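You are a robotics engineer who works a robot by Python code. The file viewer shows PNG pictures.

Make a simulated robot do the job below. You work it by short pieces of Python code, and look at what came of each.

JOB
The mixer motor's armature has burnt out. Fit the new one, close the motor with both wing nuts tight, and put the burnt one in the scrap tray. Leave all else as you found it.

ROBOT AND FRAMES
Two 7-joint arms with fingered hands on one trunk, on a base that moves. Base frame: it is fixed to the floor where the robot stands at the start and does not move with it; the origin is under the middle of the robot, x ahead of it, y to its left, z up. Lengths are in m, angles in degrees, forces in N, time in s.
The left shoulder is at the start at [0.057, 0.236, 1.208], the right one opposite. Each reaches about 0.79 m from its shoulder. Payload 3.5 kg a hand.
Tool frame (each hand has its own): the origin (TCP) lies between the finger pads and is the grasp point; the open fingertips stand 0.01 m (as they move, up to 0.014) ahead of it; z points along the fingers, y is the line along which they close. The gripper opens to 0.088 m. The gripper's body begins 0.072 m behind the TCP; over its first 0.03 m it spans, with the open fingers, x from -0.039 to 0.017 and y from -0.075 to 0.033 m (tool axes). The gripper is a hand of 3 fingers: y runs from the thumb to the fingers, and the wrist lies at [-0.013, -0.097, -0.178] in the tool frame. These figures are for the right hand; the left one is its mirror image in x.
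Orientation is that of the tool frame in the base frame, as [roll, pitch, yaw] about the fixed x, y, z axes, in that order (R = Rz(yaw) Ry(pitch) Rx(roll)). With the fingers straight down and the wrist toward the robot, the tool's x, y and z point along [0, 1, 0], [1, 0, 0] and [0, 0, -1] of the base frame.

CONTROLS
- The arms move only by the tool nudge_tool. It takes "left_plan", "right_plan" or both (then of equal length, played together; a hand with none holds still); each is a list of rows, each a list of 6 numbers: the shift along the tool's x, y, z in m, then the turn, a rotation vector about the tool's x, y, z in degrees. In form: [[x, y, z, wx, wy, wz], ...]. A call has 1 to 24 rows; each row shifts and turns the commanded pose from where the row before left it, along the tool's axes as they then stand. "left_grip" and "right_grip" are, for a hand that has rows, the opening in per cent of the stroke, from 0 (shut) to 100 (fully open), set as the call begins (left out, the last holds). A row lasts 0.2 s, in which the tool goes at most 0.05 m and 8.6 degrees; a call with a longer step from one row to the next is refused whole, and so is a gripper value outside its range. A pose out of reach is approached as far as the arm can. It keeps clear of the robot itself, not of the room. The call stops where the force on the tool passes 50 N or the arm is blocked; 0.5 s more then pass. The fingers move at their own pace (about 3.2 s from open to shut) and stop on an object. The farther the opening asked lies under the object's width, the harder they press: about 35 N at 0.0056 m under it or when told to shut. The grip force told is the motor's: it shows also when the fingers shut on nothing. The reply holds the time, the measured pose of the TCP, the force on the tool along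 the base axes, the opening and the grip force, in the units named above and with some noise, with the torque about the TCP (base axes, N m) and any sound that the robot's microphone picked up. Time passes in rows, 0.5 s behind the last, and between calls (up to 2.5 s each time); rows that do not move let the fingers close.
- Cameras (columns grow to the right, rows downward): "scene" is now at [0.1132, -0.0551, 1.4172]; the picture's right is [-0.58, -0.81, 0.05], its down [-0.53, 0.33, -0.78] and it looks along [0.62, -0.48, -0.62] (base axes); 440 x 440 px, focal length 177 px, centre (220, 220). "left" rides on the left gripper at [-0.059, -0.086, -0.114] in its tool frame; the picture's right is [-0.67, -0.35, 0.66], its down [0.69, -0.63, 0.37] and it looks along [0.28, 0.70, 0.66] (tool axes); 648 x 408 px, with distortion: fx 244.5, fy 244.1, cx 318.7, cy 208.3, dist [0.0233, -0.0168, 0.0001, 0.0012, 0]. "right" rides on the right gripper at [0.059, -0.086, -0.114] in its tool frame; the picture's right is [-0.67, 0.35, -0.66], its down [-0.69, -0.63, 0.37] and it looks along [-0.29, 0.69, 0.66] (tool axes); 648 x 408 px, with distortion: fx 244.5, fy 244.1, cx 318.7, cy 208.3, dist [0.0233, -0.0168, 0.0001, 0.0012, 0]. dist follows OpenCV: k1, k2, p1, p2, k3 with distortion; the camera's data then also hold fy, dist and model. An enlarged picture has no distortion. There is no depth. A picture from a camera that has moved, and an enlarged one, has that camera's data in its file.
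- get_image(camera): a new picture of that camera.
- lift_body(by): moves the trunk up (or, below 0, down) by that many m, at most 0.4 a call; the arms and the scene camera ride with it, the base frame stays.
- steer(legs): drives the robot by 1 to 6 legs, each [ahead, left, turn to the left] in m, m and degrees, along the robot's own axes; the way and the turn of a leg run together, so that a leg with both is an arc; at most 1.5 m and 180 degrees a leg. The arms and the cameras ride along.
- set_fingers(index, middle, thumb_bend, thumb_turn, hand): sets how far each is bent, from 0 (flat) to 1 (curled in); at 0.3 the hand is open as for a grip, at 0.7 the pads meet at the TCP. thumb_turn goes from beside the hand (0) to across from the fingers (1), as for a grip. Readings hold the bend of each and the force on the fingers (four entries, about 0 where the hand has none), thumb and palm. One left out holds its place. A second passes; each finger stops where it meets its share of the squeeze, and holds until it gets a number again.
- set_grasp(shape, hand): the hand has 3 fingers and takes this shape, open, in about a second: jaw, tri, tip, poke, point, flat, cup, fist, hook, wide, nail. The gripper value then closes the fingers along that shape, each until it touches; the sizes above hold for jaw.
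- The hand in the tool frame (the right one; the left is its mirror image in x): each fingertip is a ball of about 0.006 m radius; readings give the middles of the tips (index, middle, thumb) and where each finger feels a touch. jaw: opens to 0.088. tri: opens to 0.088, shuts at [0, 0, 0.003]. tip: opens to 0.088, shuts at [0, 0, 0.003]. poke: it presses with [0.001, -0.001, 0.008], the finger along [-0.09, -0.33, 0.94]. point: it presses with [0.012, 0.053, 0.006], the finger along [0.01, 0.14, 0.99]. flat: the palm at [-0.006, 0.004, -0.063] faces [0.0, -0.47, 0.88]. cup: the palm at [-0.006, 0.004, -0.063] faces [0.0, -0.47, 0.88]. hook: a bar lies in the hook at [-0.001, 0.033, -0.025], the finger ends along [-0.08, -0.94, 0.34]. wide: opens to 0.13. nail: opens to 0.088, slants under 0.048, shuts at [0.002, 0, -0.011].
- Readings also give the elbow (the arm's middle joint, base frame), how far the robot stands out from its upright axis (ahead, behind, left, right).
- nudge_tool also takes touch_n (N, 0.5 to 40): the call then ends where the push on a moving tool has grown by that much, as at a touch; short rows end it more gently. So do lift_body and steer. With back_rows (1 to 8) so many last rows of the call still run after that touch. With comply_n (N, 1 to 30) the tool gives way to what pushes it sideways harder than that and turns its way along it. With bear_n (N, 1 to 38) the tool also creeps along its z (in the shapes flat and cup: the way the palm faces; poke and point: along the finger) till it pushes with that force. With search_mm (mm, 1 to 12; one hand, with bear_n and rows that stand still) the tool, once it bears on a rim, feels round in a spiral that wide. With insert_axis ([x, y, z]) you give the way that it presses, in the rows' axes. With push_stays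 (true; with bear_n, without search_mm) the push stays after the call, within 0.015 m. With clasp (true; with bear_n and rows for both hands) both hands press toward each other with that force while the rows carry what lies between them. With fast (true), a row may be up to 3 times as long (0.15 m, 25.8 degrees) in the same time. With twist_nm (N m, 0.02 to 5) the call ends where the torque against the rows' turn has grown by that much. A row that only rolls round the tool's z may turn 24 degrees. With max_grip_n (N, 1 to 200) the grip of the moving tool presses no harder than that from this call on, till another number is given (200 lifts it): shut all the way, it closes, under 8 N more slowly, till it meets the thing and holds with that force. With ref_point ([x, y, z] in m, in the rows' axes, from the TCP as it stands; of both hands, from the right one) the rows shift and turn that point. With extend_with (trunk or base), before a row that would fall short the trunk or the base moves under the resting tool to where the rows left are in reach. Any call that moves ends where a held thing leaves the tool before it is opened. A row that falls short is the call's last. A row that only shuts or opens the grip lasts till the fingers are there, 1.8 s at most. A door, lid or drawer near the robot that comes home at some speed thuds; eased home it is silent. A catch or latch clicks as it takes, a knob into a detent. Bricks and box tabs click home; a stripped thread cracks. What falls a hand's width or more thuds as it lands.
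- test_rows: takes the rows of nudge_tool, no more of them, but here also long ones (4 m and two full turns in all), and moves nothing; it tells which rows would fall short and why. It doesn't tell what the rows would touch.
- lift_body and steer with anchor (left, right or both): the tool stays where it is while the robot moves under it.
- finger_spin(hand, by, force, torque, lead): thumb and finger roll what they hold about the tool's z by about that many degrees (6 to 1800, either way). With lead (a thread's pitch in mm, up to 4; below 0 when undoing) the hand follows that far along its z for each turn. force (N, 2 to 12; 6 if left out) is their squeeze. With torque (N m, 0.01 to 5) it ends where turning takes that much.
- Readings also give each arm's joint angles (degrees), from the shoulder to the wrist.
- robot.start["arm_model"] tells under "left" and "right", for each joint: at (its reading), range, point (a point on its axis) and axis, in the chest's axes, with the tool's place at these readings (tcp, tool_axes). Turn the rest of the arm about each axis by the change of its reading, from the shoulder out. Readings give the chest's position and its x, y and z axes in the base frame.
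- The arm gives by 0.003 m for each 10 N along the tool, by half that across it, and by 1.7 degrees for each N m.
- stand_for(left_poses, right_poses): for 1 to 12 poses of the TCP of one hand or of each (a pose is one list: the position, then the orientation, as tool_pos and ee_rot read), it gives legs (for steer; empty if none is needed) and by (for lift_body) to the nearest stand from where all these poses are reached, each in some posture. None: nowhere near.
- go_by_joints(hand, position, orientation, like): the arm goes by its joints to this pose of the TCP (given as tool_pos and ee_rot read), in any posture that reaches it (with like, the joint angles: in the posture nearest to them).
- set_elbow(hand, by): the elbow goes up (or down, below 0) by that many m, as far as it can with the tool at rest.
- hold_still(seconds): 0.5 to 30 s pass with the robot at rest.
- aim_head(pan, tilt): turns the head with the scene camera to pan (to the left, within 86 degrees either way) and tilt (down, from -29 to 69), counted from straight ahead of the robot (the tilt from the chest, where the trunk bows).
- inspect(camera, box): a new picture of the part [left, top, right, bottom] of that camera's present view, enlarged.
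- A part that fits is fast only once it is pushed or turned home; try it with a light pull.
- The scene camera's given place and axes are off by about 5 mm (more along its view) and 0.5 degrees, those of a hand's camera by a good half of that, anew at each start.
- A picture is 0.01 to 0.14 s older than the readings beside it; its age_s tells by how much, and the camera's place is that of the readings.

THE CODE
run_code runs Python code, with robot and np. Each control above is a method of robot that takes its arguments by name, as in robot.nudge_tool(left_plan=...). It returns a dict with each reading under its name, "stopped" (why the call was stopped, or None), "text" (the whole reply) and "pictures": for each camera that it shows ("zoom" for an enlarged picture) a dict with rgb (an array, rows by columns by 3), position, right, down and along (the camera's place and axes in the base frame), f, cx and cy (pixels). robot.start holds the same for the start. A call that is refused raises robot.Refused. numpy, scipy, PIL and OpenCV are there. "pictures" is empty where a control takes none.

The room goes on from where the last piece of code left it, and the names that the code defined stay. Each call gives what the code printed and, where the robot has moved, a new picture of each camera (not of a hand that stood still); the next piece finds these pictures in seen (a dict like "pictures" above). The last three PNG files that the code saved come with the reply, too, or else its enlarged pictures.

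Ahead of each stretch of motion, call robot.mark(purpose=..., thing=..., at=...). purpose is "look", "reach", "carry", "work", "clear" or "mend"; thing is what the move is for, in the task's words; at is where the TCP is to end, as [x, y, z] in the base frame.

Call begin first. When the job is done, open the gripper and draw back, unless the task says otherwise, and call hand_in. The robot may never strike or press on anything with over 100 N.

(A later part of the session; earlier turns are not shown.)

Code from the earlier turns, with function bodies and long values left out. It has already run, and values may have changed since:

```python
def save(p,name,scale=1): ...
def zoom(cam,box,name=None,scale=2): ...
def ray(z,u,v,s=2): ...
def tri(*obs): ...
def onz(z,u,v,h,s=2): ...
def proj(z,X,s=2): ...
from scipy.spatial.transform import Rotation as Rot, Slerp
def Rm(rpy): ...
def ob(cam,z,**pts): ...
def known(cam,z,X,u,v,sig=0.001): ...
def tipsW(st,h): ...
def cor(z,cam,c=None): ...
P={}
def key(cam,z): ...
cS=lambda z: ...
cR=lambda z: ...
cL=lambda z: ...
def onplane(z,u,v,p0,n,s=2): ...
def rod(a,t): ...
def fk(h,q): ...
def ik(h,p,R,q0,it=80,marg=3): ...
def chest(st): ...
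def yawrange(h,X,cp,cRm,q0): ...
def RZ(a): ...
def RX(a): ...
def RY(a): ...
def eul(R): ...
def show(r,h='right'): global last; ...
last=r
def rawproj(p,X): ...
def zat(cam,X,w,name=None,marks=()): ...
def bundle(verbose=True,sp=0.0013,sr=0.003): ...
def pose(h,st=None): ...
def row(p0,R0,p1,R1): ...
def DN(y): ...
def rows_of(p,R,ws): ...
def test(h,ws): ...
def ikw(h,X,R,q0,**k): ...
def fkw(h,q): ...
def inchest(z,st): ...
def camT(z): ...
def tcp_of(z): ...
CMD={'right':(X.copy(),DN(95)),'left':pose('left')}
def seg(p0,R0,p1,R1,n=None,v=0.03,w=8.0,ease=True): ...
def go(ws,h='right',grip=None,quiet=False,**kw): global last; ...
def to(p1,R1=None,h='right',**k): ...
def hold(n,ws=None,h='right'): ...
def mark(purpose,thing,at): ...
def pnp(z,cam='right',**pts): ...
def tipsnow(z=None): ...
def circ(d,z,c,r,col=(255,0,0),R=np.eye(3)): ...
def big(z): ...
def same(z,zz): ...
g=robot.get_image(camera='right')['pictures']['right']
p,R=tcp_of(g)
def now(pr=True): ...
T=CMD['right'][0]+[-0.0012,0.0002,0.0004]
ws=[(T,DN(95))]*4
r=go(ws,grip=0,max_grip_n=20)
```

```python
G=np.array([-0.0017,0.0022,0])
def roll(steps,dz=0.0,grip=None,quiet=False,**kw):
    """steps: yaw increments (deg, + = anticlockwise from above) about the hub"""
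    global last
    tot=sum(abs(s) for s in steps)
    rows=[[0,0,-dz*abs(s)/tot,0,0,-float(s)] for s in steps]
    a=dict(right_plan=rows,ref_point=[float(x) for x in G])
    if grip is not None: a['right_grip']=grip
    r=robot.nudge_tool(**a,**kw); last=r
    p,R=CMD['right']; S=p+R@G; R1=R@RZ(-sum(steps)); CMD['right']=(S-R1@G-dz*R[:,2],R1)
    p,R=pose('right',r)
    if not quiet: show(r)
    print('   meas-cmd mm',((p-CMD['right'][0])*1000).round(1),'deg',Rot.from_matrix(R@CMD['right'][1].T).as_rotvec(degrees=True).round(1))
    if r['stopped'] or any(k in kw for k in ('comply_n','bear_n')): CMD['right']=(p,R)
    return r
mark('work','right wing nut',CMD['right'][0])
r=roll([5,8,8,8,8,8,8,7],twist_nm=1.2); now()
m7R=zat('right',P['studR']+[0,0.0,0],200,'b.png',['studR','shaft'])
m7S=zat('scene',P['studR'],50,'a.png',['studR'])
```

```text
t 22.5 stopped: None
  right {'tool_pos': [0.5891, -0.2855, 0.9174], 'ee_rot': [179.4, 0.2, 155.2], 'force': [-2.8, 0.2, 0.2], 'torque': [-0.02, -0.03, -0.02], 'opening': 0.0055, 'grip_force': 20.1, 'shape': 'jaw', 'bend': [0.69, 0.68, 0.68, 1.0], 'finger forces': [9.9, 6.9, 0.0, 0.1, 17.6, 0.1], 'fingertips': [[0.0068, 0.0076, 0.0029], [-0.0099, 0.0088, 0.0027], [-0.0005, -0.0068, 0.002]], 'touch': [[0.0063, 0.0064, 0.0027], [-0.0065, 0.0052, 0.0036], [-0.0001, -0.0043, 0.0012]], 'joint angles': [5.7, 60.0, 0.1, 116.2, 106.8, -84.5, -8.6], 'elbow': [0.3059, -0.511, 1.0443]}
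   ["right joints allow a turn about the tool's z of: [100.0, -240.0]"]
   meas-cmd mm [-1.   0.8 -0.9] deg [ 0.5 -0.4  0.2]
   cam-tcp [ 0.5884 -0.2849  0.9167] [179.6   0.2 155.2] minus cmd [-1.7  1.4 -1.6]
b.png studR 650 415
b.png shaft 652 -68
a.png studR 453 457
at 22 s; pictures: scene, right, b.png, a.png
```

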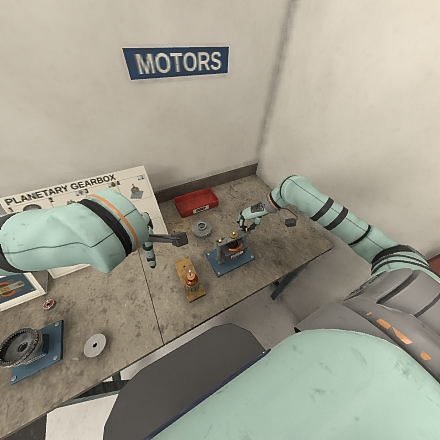

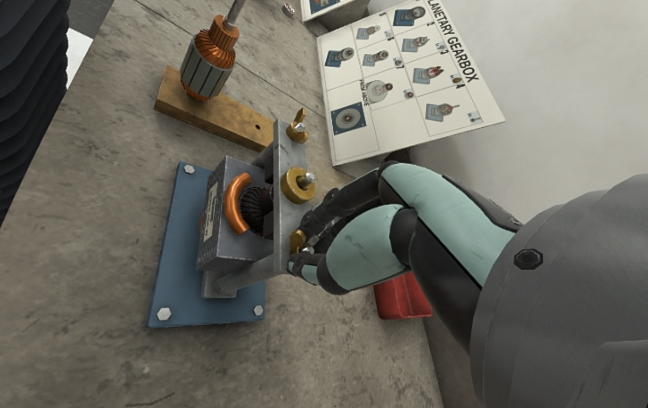

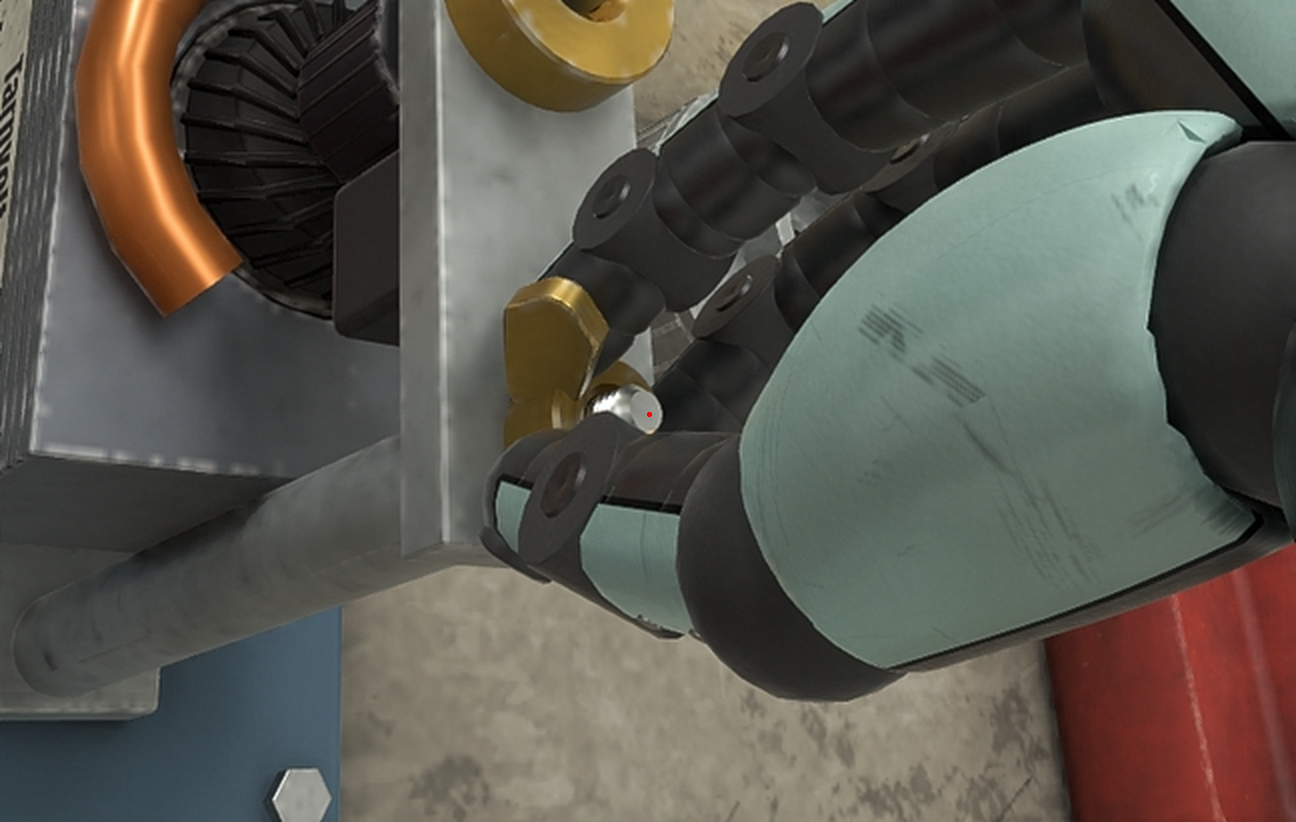

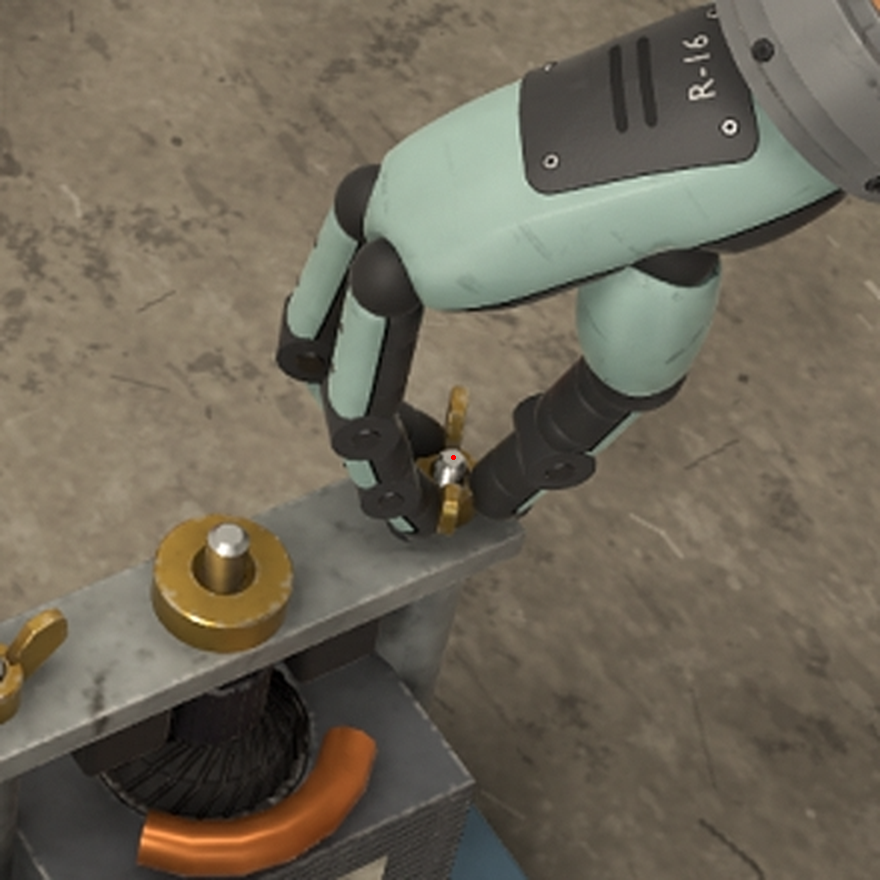

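```python
r=roll([8,14,16,16,16,16,16,14,10],dz=0.0005,twist_nm=0.8,max_grip_n=10); now(); print(r['chest position'])
m8R=zat('right',P['studR']+[0,0.0,0],110,'b.png',['studR'])
m8S=zat('scene',P['studR'],40,'a.png',['studR'])
m8L=zat('left',P['studR'],130,'c.png',['studR'])
```

```text
t 24.9 stopped: None
  right {'tool_pos': [0.5925, -0.2851, 0.918], 'ee_rot': [179.8, 0.0, -79.1], 'force': [-1.8, 0.8, 0.2], 'torque': [0.02, 0.02, -0.02], 'opening': 0.0066, 'grip_force': 10.4, 'shape': 'jaw', 'bend': [0.68, 0.66, 0.68, 1.0], 'finger forces': [6.2, 8.5, 0.0, 0.0, 8.2, 0.0], 'fingertips': [[0.0045, 0.0099, 0.0032], [-0.0084, 0.0095, 0.0028], [-0.0012, -0.0081, 0.0019]], 'touch': [[0.0031, 0.0075, 0.003], [-0.0069, 0.0081, 0.0058], [-0.0017, -0.0035, 0.0016]], 'joint angles': [59.8, 63.7, -61.4, 92.0, 159.3, -143.3, -83.8], 'elbow': [0.4717, -0.4454, 1.148]}
   ["right joints allow a turn about the tool's z of: [140.0, -110.0]"]
   meas-cmd mm [-2.5  1.2 -0.8] deg [-0.   0.2 -0.1]
   cam-tcp [ 0.5939 -0.2866  0.9157] [179.8   0.1 -79.1] minus cmd [-1.1 -0.4 -3.1]
[0.1586, -0.0286, 1.198]
b.png studR 660 416
a.png studR 440 442
c.png studR 957 236
at 25 s; pictures: scene, right, b.png, a.png, c.png
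```

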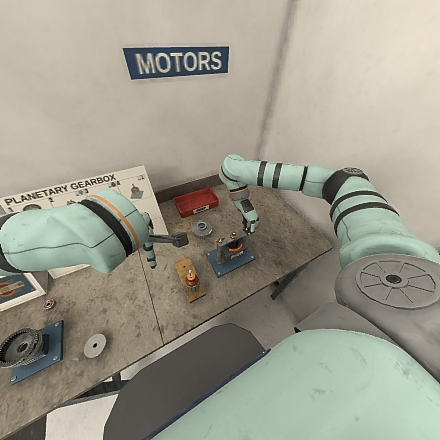

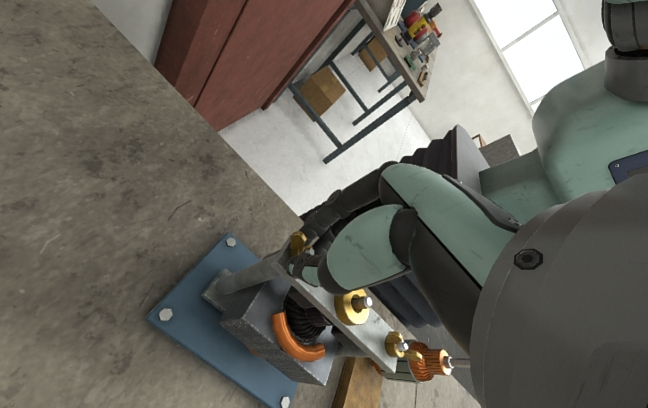

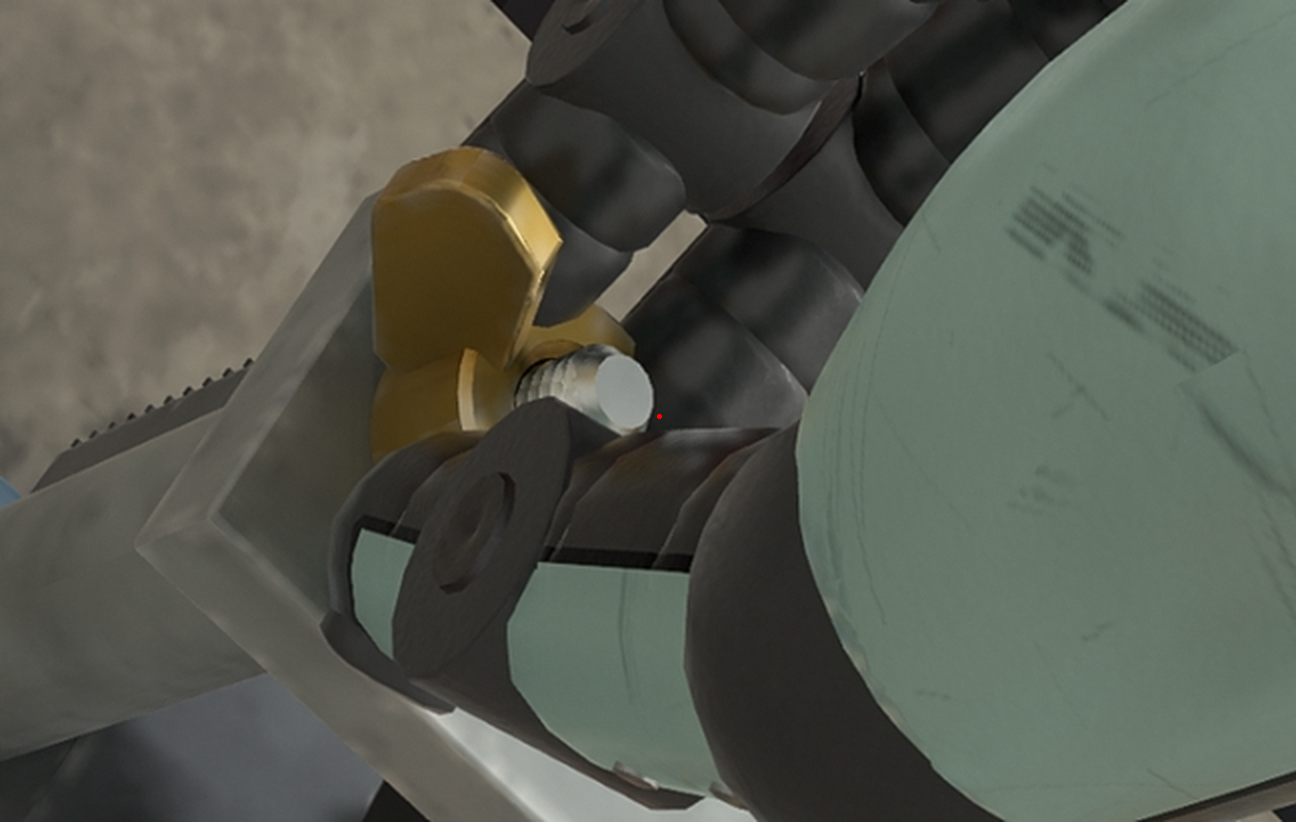

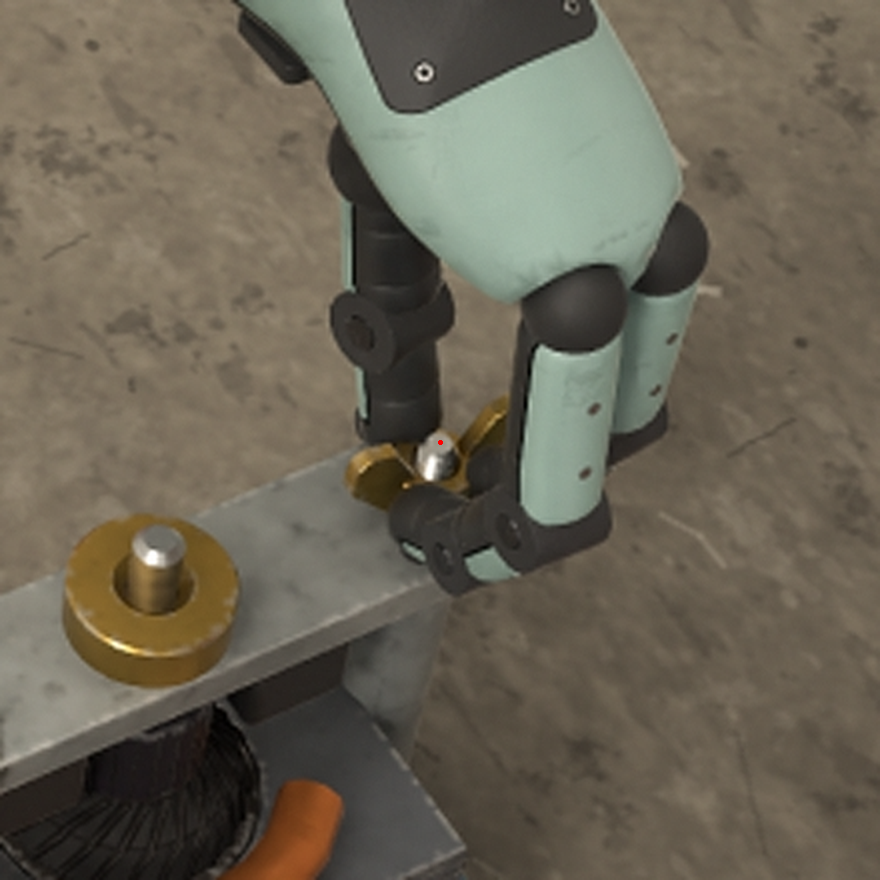

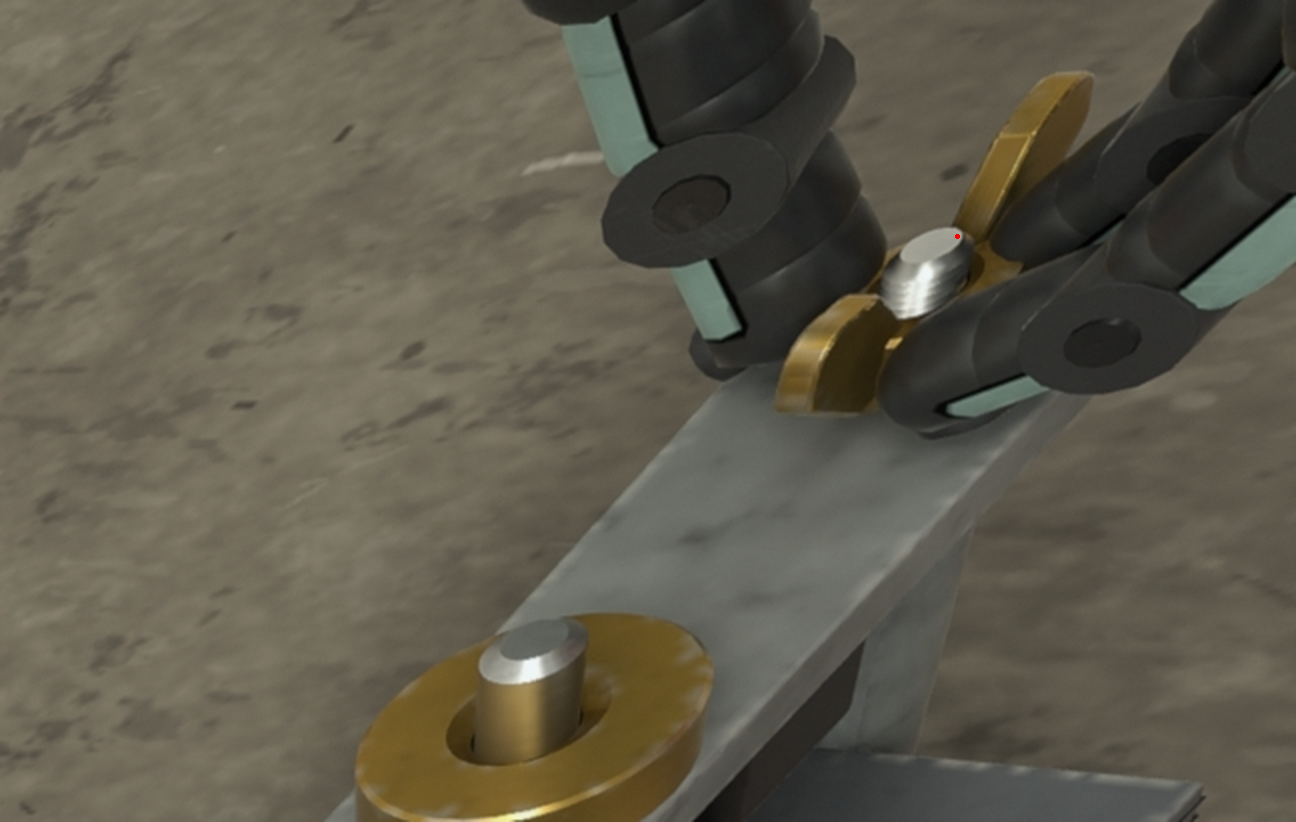

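```python
def hubgo(ws,grip=None,tag='',**kw):
    """ws: list of (hub point, yaw)"""
    global last
    p,R=CMD['right']; S=p+R@G
    W=[(np.array(s,float),DN(y)) for s,y in ws]
    rows=[[0.0 if abs(x)<1e-9 else x for x in rw] for rw in rows_of(S,R,W)]
    a=dict(right_plan=rows,ref_point=[float(x) for x in G])
    if grip is not None: a['right_grip']=grip
    r=robot.nudge_tool(**a,**kw); last=r
    CMD['right']=(W[-1][0]-W[-1][1]@G,W[-1][1])
    p,R=pose('right',r)
    ex=[l for l in r['text'].split('\n') if not l.startswith(('left_','right_','time_s','trunk travel','robot x','stands out','chest ','head pan','right joints allow'))]
    print(tag,'t',r['time_s'],'hub',p+R@G,'yaw',round(r['right_ee_rot'][2]%360,1),'F',r.get('right_mean force',r['right_force']),'Tz',r['right_torque'][2],'open',r['right_opening'],'ff',r['right_finger forces'],ex or '')
    if r['stopped'] or any(k in kw for k in ('comply_n','bear_n')): CMD['right']=(p,R)
    return r
def prof(y0,y1,vmax=22):
    tot=abs(y1-y0); n=int(np.ceil(tot/vmax+1.4)); w=np.ones(n); w[0]=w[-1]=0.45; w[1]=w[-2]=0.85
    return list(y0+(y1-y0)*np.cumsum(w)/w.sum())
UP=np.array([0,0,1.0])
def curhub():
    p,R=CMD['right']; return p+R@G, eul(R)[2]%360
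def regrip(S,y1,gn=10):
    S0,y0=curhub(); S=np.array(S,float); H=S[2]+0.027
    top0=np.r_[S0[:2],H]; top1=np.r_[S[:2],H]
    ys=prof(y0,y1)
    ws=[(S0,y0),(S0,y0),(S0+UP*0.008,y0),(top1-UP*0.005,y0)]+[(top1,y) for y in ys[:-1]]+[(top1-UP*0.003,y1),(S+UP*0.013,y1),(S+UP*0.004,y1),(S,y1)]
    r=hubgo(ws,grip=26,tag='back')
    if r['stopped'] or max(r['right_finger forces'])>6: raise Exception('check')
    r=hubgo([(S,y1)]*2,grip=0,max_grip_n=gn,tag='shut'); print('    ',r.get('right_touch'))
    return r
def unturn(y1,pull=0.0025,dz=0.0005):
    S0,y0=curhub(); ys=prof(y0,y1,18)
    ws=[(S0+UP*dz*(y-y0)/(y1-y0),y) for y in ys]
    if pull: ws+=[(S0+UP*(dz+pull),y1)]*4
    r=hubgo(ws,tag='turn',twist_nm=0.9); print('    ',r.get('right_touch'))
    return r
SR=np.array([0.5912,-0.2841,0.9185])
r=regrip(SR,97); now()
```

```text
Traceback (most recent call last):
  File "code36", line 39, in <module>
    r=regrip(SR,97); now()
  File "code36", line 28, in regrip
    r=hubgo(ws,grip=26,tag='back')
  File "code36", line 10, in hubgo
    r=robot.nudge_tool(**a,**kw); last=r
Refused: row 5 steps farther than a row can; nothing moved
at 25 s; pictures: scene
```

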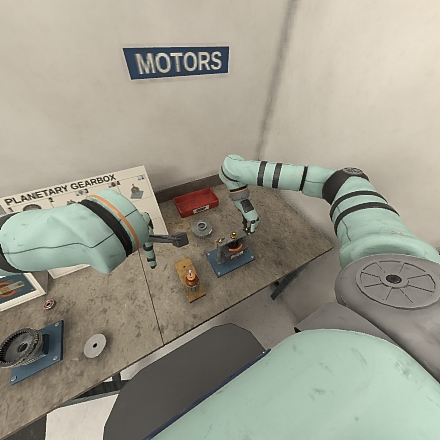

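```python
def prof(y0,y1,vmax=22):
    tot=abs(y1-y0); sg=np.sign(y1-y0)
    if tot<=24:
        n=max(1,int(np.ceil(tot/8))); return list(y0+(y1-y0)*np.arange(1,n+1)/n)
    n=int(np.ceil((tot-16)/vmax+0.4)); w=np.ones(n); w[0]=w[-1]=0.8
    st=np.r_[8,(tot-16)*w/w.sum(),8]
    return list(y0+sg*np.cumsum(st))
r=regrip(SR,97); now()
```

```text
back t 29.8 hub [ 0.5897 -0.2831  0.9178] yaw 96.7 F [1.2, 0.1, 0.5] Tz -0.02 open 0.0237 ff [0.0, 0.1, 0.1, 0.0, 0.0, 0.1] 
shut t 31.4 hub [ 0.5896 -0.2832  0.9178] yaw 96.8 F [0.54, 0.11, 0.56] Tz 0.02 open 0.0075 ff [3.2, 4.5, 0.0, 0.1, 6.3, 0.0] 
     [[0.0041, 0.006, 0.0039], [-0.0069, 0.0082, 0.0032], [0.0, -0.0051, 0.003]]
   cam-tcp [ 0.5882 -0.2812  0.9155] [-179.8    0.1   96.8] minus cmd [-0.6  1.4 -3. ]
at 31 s; pictures: scene, right
```

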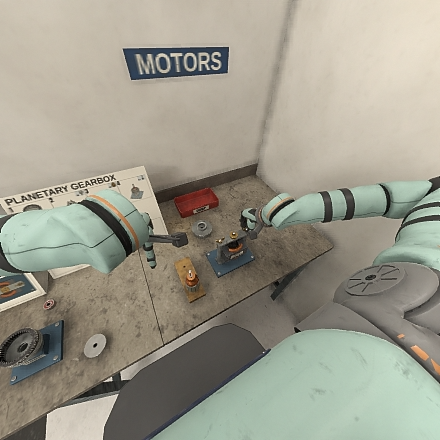

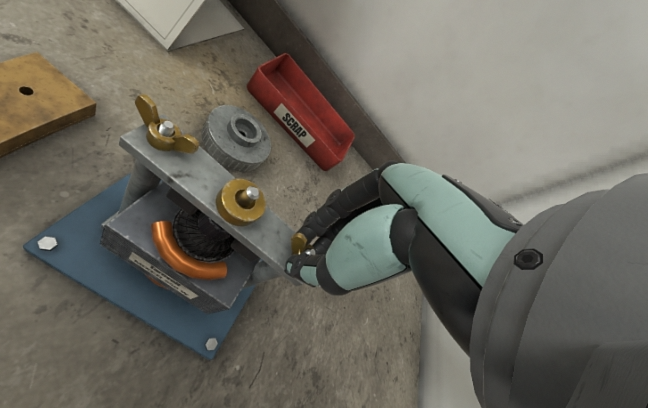

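```python
print(last['right_joint angles'],last['right_elbow'],last['stands out'])
r=unturn(277); now(); print(last['right_joint angles'],last['right_elbow'])
m9L=zat('left',P['studR'],130,'c.png',['studR'])
```

```text
[31.4, 90.2, -49.4, 135.9, 53.5, -67.2, 94.1] [0.3544, -0.54, 1.1955] [0.432, 0.256, 0.344, 0.603]
turn t 34.7 hub [ 0.5907 -0.285   0.9192] yaw 276.5 F [-0.61, -4.65, -3.51] Tz -0.03 open 0.0088 ff [6.3, 4.4, 0.1, 0.0, 8.0, 0.0] 
     [[0.003, 0.0069, 0.0032], [-0.006, 0.0077, 0.0031], [-0.0007, -0.0038, 0.0021]]
   cam-tcp [ 0.5937 -0.2853  0.9171] [179.8   0.4 -83.5] minus cmd [ 0.1  0.2 -4.4]
[63.0, 65.6, -66.6, 91.7, 157.5, -134.8, -87.8] [0.4755, -0.4501, 1.1606]
c.png studR 962 250
at 35 s; pictures: scene, right, c.png
```

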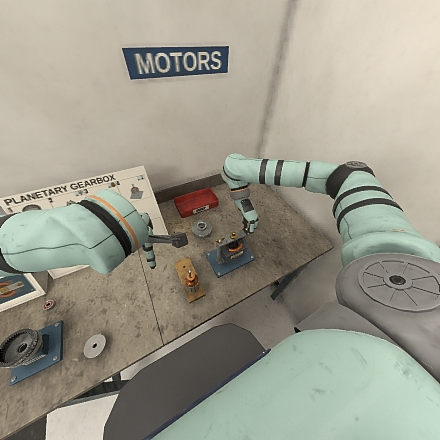

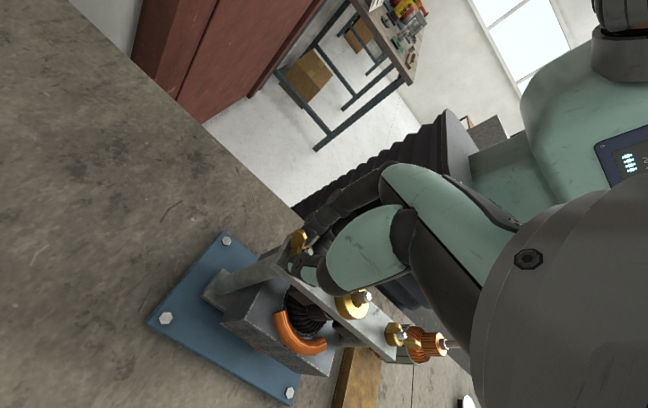

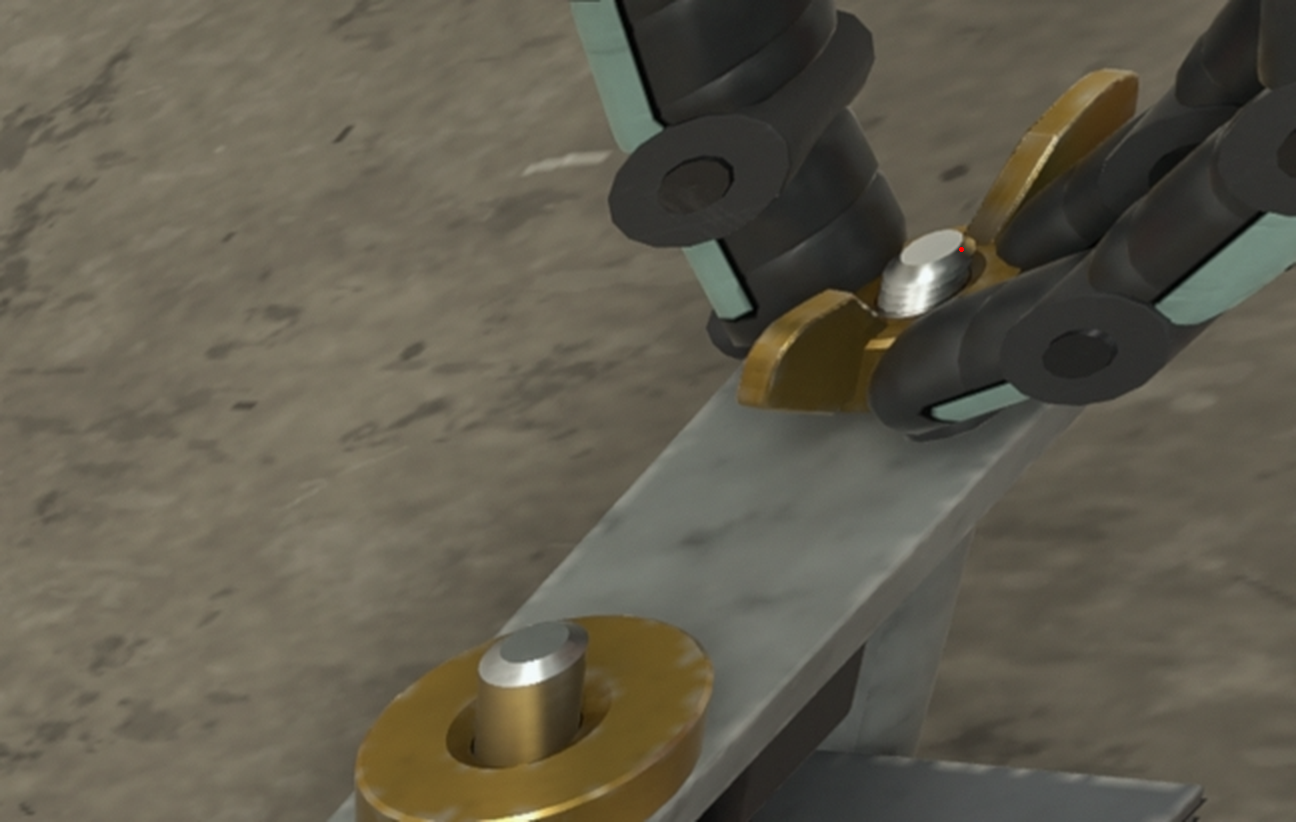

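```python
DS=np.array([0.0,-0.0014,0])
def unturn(y1,pull=0.003,dz=0.0005,**kw):
    S0,y0=curhub(); ys=prof(y0,y1,18)
    ws=[(S0+(UP*dz+DS)*(y-y0)/(y1-y0),y) for y in ys]
    if pull: ws+=[(ws[-1][0]+UP*pull,y1)]*4
    r=hubgo(ws,tag='turn',twist_nm=0.9,**kw); print('    ',r.get('right_touch'))
    return r
half=2
for k in range(2):
    regrip(SR+UP*0.0004*half,92)
    r=unturn(281); half+=1
    if r['stopped'] or r['right_mean force'][2]>-1.5: break
print(half,last['right_joint angles'],last['right_elbow'])
m9L=zat('left',P['studR'],130,'c.png',['studR'])
m9R=zat('right',P['studR'],110,'b.png',['studR'])
```

```text
back t 40.1 hub [ 0.589  -0.2833  0.9188] yaw 92.2 F [-0.2, -0.8, -0.5] Tz 0.03 open 0.0237 ff [0.0, 0.0, 0.0, 0.0, 0.0, 0.0] 
shut t 41.8 hub [ 0.5895 -0.283   0.919 ] yaw 92.2 F [0.55, 0.09, 0.14] Tz 0.01 open 0.0085 ff [4.7, 1.8, 0.0, 0.1, 4.6, 0.0] 
     [[0.0029, 0.0066, 0.0027], [-0.0053, 0.0095, 0.003], [-0.0001, -0.003, 0.0024]]
turn t 45.3 hub [ 0.5903 -0.2852  0.9193] yaw 280.9 F [1.42, -3.43, -3.99] Tz -0.04 open 0.0107 ff [6.3, 1.6, 0.1, 0.0, 8.8, 0.0] 
     [[0.0031, 0.006, 0.0032], [-0.0075, 0.007, 0.0022], [-0.0002, -0.0049, 0.0015]]
back t 50.7 hub [ 0.5901 -0.285   0.9182] yaw 91.9 F [-0.1, 0.6, 0.8] Tz 0.01 open 0.025 ff [0.1, 0.0, 0.1, 0.0, 0.1, 0.0] 
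shut t 52.6 hub [ 0.5896 -0.285   0.9183] yaw 91.9 F [-0.25, 0.12, 0.27] Tz -0.01 open 0.0081 ff [4.1, 1.6, 0.1, 0.1, 6.0, 0.0] 
     [[0.0032, 0.0084, 0.0042], [-0.0062, 0.0093, 0.0034], [0.0001, -0.0025, 0.0018]]
turn t 56.1 hub [ 0.5905 -0.285   0.92  ] yaw 280.8 F [3.48, -1.86, -4.12] Tz -0.03 open 0.0055 ff [5.1, 2.5, 0.1, 0.1, 10.4, 0.0] 
     [[0.0049, 0.007, 0.0035], [-0.0078, 0.0084, 0.0031], [0.0005, -0.0046, 0.0023]]
4 [69.8, 67.1, -76.3, 93.3, 155.7, -128.9, -95.7] [0.4799, -0.4422, 1.1854]
c.png studR 969 247
b.png studR 653 418
at 56 s; pictures: scene, right, c.png, b.png
```

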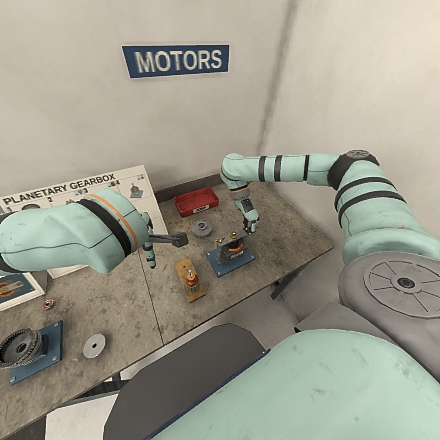

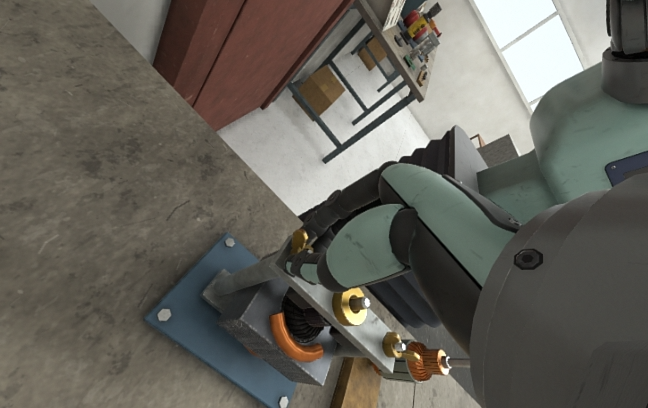

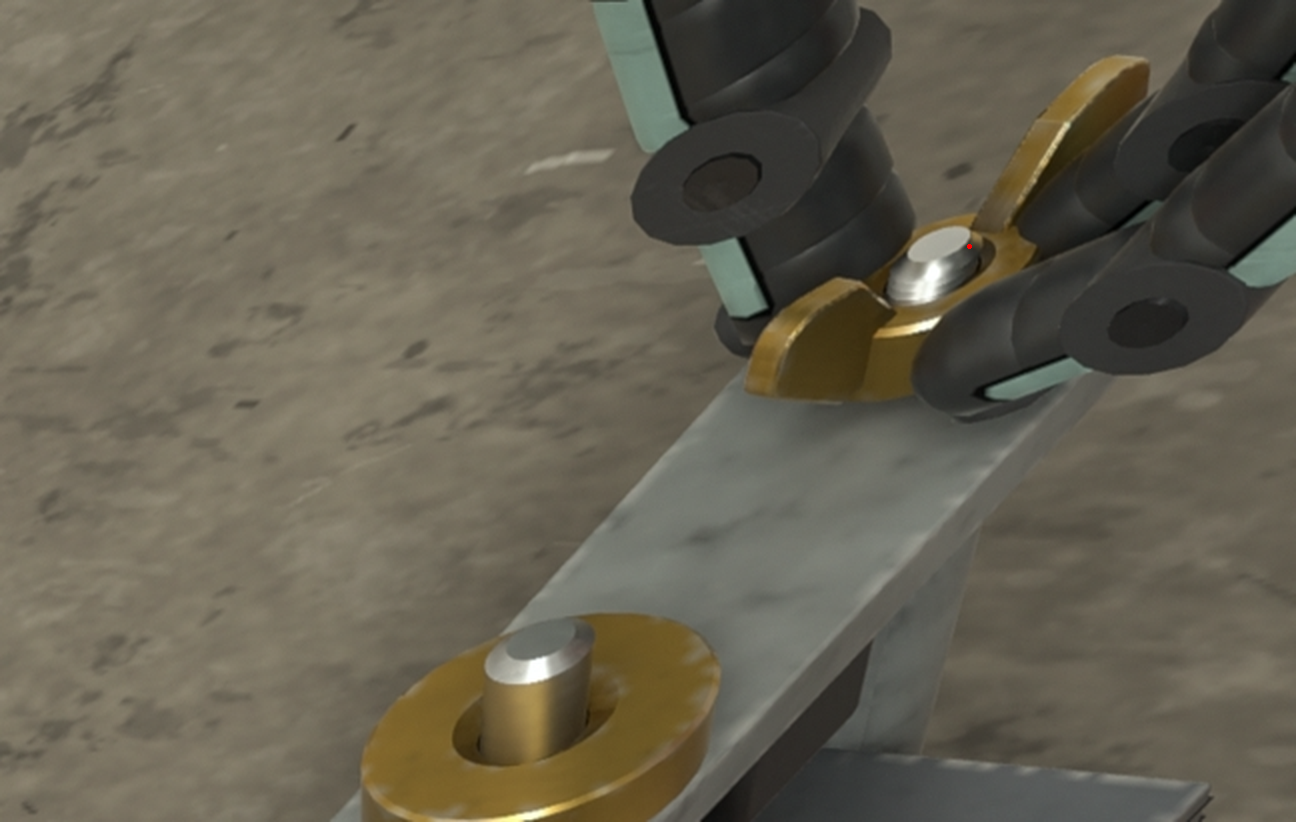

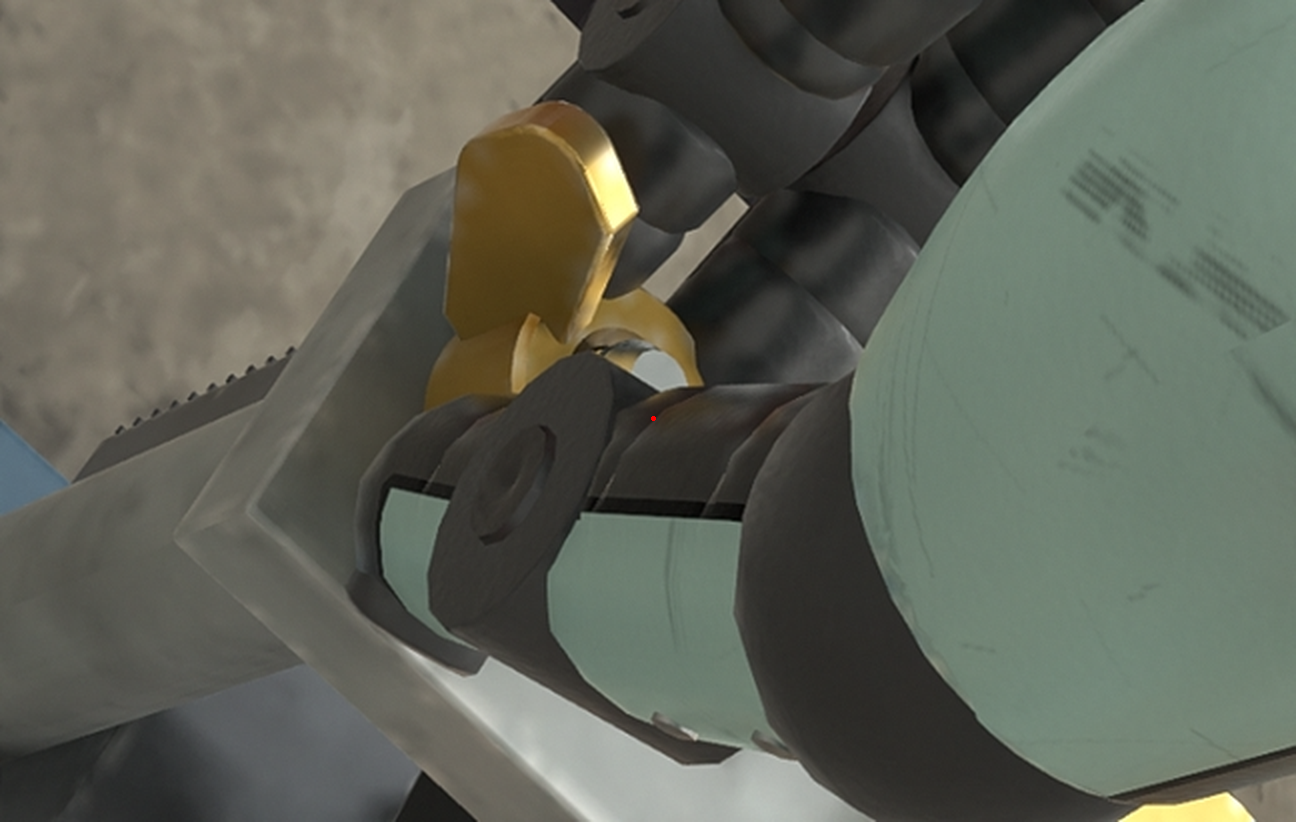

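```python
DS=np.array([0.0008,-0.0022,0])
for k in range(2):
    regrip(SR+UP*0.00042*half,92)
    r=unturn(281); half+=1
    if r['stopped'] or r['right_mean force'][2]>-1.5: break
print(half,last['right_joint angles'],last['right_elbow'])
m9L=zat('left',P['studR'],130,'c.png',['studR'])
m9R=zat('right',P['studR'],110,'b.png',['studR'])
```

```text
back t 61.5 hub [ 0.5893 -0.283   0.9174] yaw 92.0 F [-0.4, 0.2, -0.5] Tz 0.0 open 0.0237 ff [0.0, 0.0, 0.1, 0.0, 0.0, 0.0] 
shut t 63.3 hub [ 0.5895 -0.2827  0.9175] yaw 92.0 F [0.82, 0.21, 0.06] Tz 0.04 open 0.0089 ff [5.9, 3.3, 0.1, 0.0, 7.3, 0.0] 
     [[0.0027, 0.0068, 0.003], [-0.0065, 0.0092, 0.0033], [-0.0006, -0.0034, 0.0028]]
turn t 66.9 hub [ 0.5915 -0.2841  0.9197] yaw 280.8 F [-1.66, 1.46, -2.92] Tz -0.04 open 0.0075 ff [4.8, 4.4, 0.1, 0.0, 6.6, 0.0] 
     [[0.0037, 0.0059, 0.0031], [-0.0071, 0.0089, 0.0036], [-0.0017, -0.0047, 0.0025]]
back t 72.2 hub [ 0.5902 -0.2848  0.9186] yaw 92.1 F [-0.4, 0.2, 0.4] Tz 0.0 open 0.0225 ff [0.1, 0.0, 0.0, 0.1, 0.0, 0.1] 
shut t 74.0 hub [ 0.5906 -0.2845  0.9183] yaw 92.1 F [1.59, 0.24, 0.06] Tz -0.02 open 0.0066 ff [5.8, 3.4, 0.0, 0.1, 7.2, 0.1] 
     [[0.004, 0.006, 0.0032], [-0.0062, 0.0068, 0.0031], [-0.0001, -0.0033, 0.0018]]
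turn t 77.5 hub [ 0.5908 -0.2856  0.9198] yaw 281.0 F [-2.64, 0.77, -4.04] Tz -0.04 open 0.0055 ff [7.2, 6.2, 0.0, 0.1, 7.3, 0.0] 
     [[0.0037, 0.0058, 0.0041], [-0.007, 0.0075, 0.004], [-0.0009, -0.0051, 0.0018]]
6 [75.7, 68.1, -85.0, 93.5, 154.5, -122.0, -101.7] [0.486, -0.4431, 1.2043]
c.png studR 935 253
b.png studR 656 420
at 78 s; pictures: scene, c.png, b.png
```

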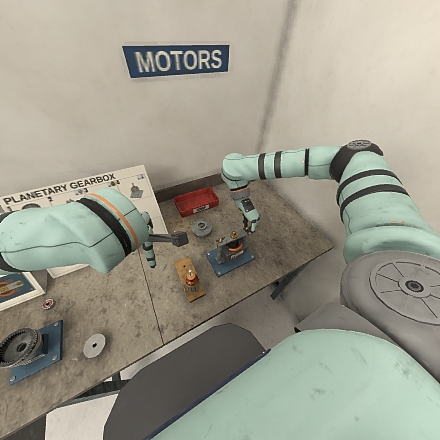

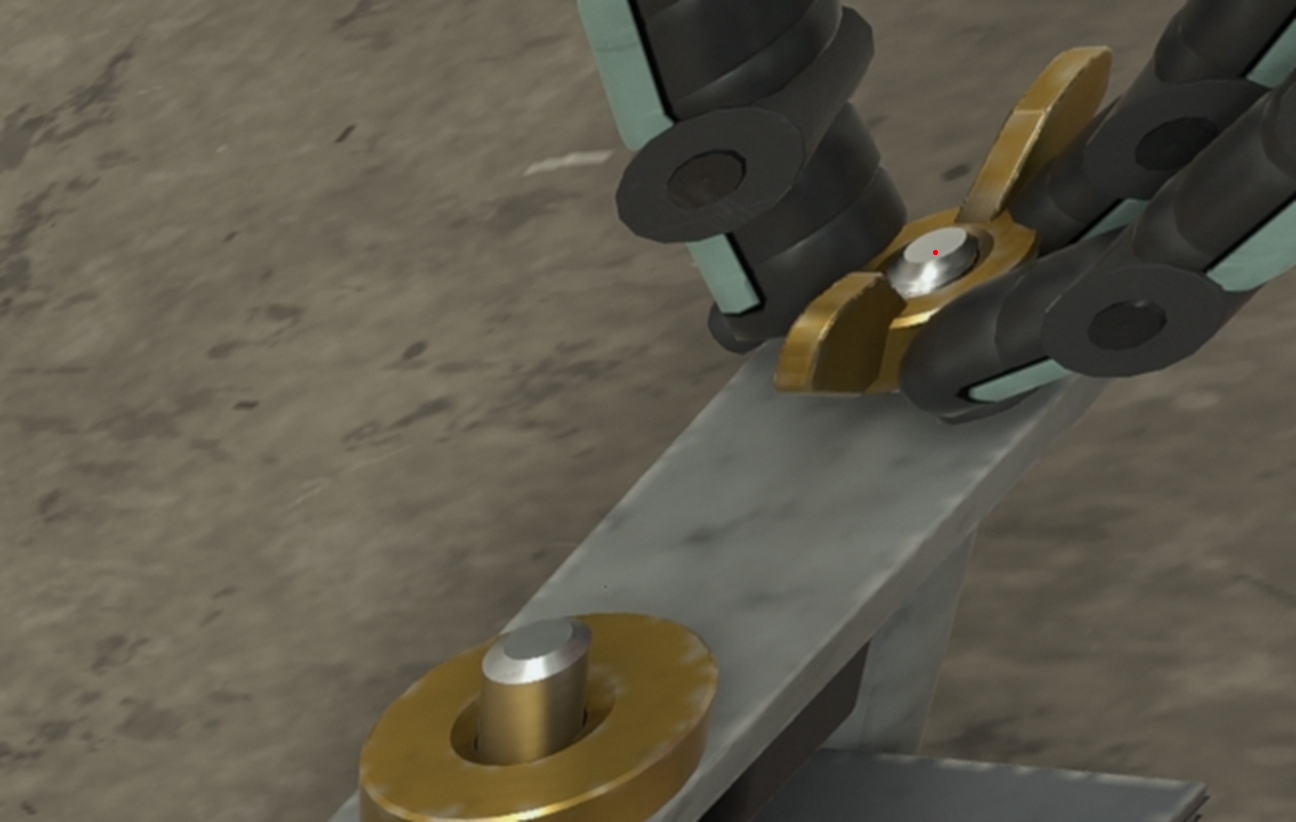

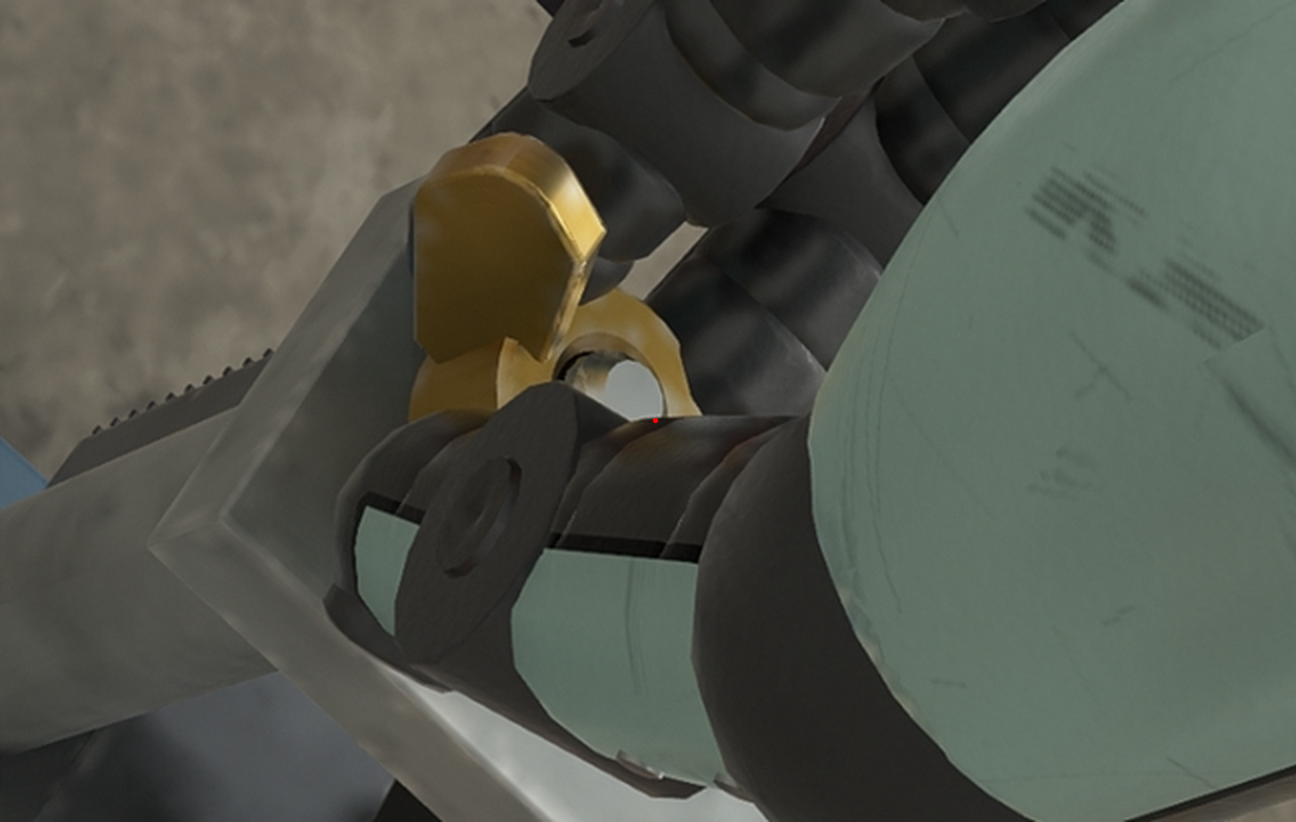

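```python
YP=150
TIP=np.array([0.012,0.052,0.0])   # ball centre in shape point
S0,y0=curhub()
mark('work','right wing nut',np.r_[P['studR'][:2],0.923]-DN(YP)@TIP)
start=np.r_[SR[:2]+0.015*np.array([np.cos(np.radians(2)),np.sin(np.radians(2))]),0.955]
Tend=start-DN(YP)@TIP
p0,R0=CMD['right']
ws=[(p0,R0),(p0,R0),(p0+UP*0.008,R0),(p0+UP*0.02,R0)]
n=17
for i in range(1,n+1):
    s=i/n; e=3*s*s-2*s**3
    p=p0+(Tend-p0)*e; p[2]=min(0.955,p0[2]+0.02+0.006*i)
    ws.append((p,DN(y0+(YP-y0)*s)))
r=go(ws,grip=60,quiet=True)
r=robot.set_grasp(shape='point',hand='right'); show(r); now()
tp=list(tipsnow()); print(tp)
a=zat('scene',P['studR']+UP*0.02,60,'a.png',['studR']+tp)
b=zat('right',P['studR']+UP*0.01,260,'b.png',['studR','shaft','cFR','cBR']+tp)
c=zat('left',P['studR'],130,'c.png',['studR'])
```

```text
meas-cmd mm [-3.2  1.5 -2.5] deg [-0.1 -0.1 -0.3]
t 86.2 stopped: None
  right {'tool_pos': [0.5877, -0.3333, 0.9523], 'ee_rot': [180.0, 0.2, 150.0], 'force': [-0.1, 0.3, 0.5], 'torque': [-0.01, 0.02, 0.0], 'opening': 0.0003, 'grip_force': 0.0, 'shape': 'point', 'bend': [0.25, 0.98, 0.97, 0.57], 'finger forces': [0.1, 0.0, 0.0, 0.0, 0.1, 0.0], 'fingertips': [[0.0115, 0.0565, -0.0015], [-0.0074, -0.0062, -0.0451], [0.0162, 0.0287, -0.0237]], 'joint angles': [64.5, 106.6, -85.0, 118.2, 134.6, -33.9, -41.5], 'elbow': [0.3275, -0.5368, 1.2793]}
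   cam-tcp [ 0.5886 -0.3329  0.9519] [-179.8    0.1  149.8] minus cmd [-2.   1.7 -3.1]
[array([ 0.607 , -0.2783,  0.9532]), array([ 0.5919, -0.3418,  0.997 ]), array([ 0.589 , -0.2999,  0.9755])]
a.png studR 441 506
a.png [ 0.607  -0.2783  0.9532] 414 371
a.png [ 0.5919 -0.3418  0.997 ] 737 223
a.png [ 0.589  -0.2999  0.9755] 552 341
b.png studR 616 437
b.png shaft 608 151
b.png cFR 502 522
b.png cBR 645 539
b.png [ 0.607  -0.2783  0.9532] 821 359
b.png [ 0.5919 -0.3418  0.997 ] 1032 670
b.png [ 0.589  -0.2999  0.9755] 841 385
c.png studR 933 252
at 86 s; pictures: scene, right, a.png, b.png, c.png
```

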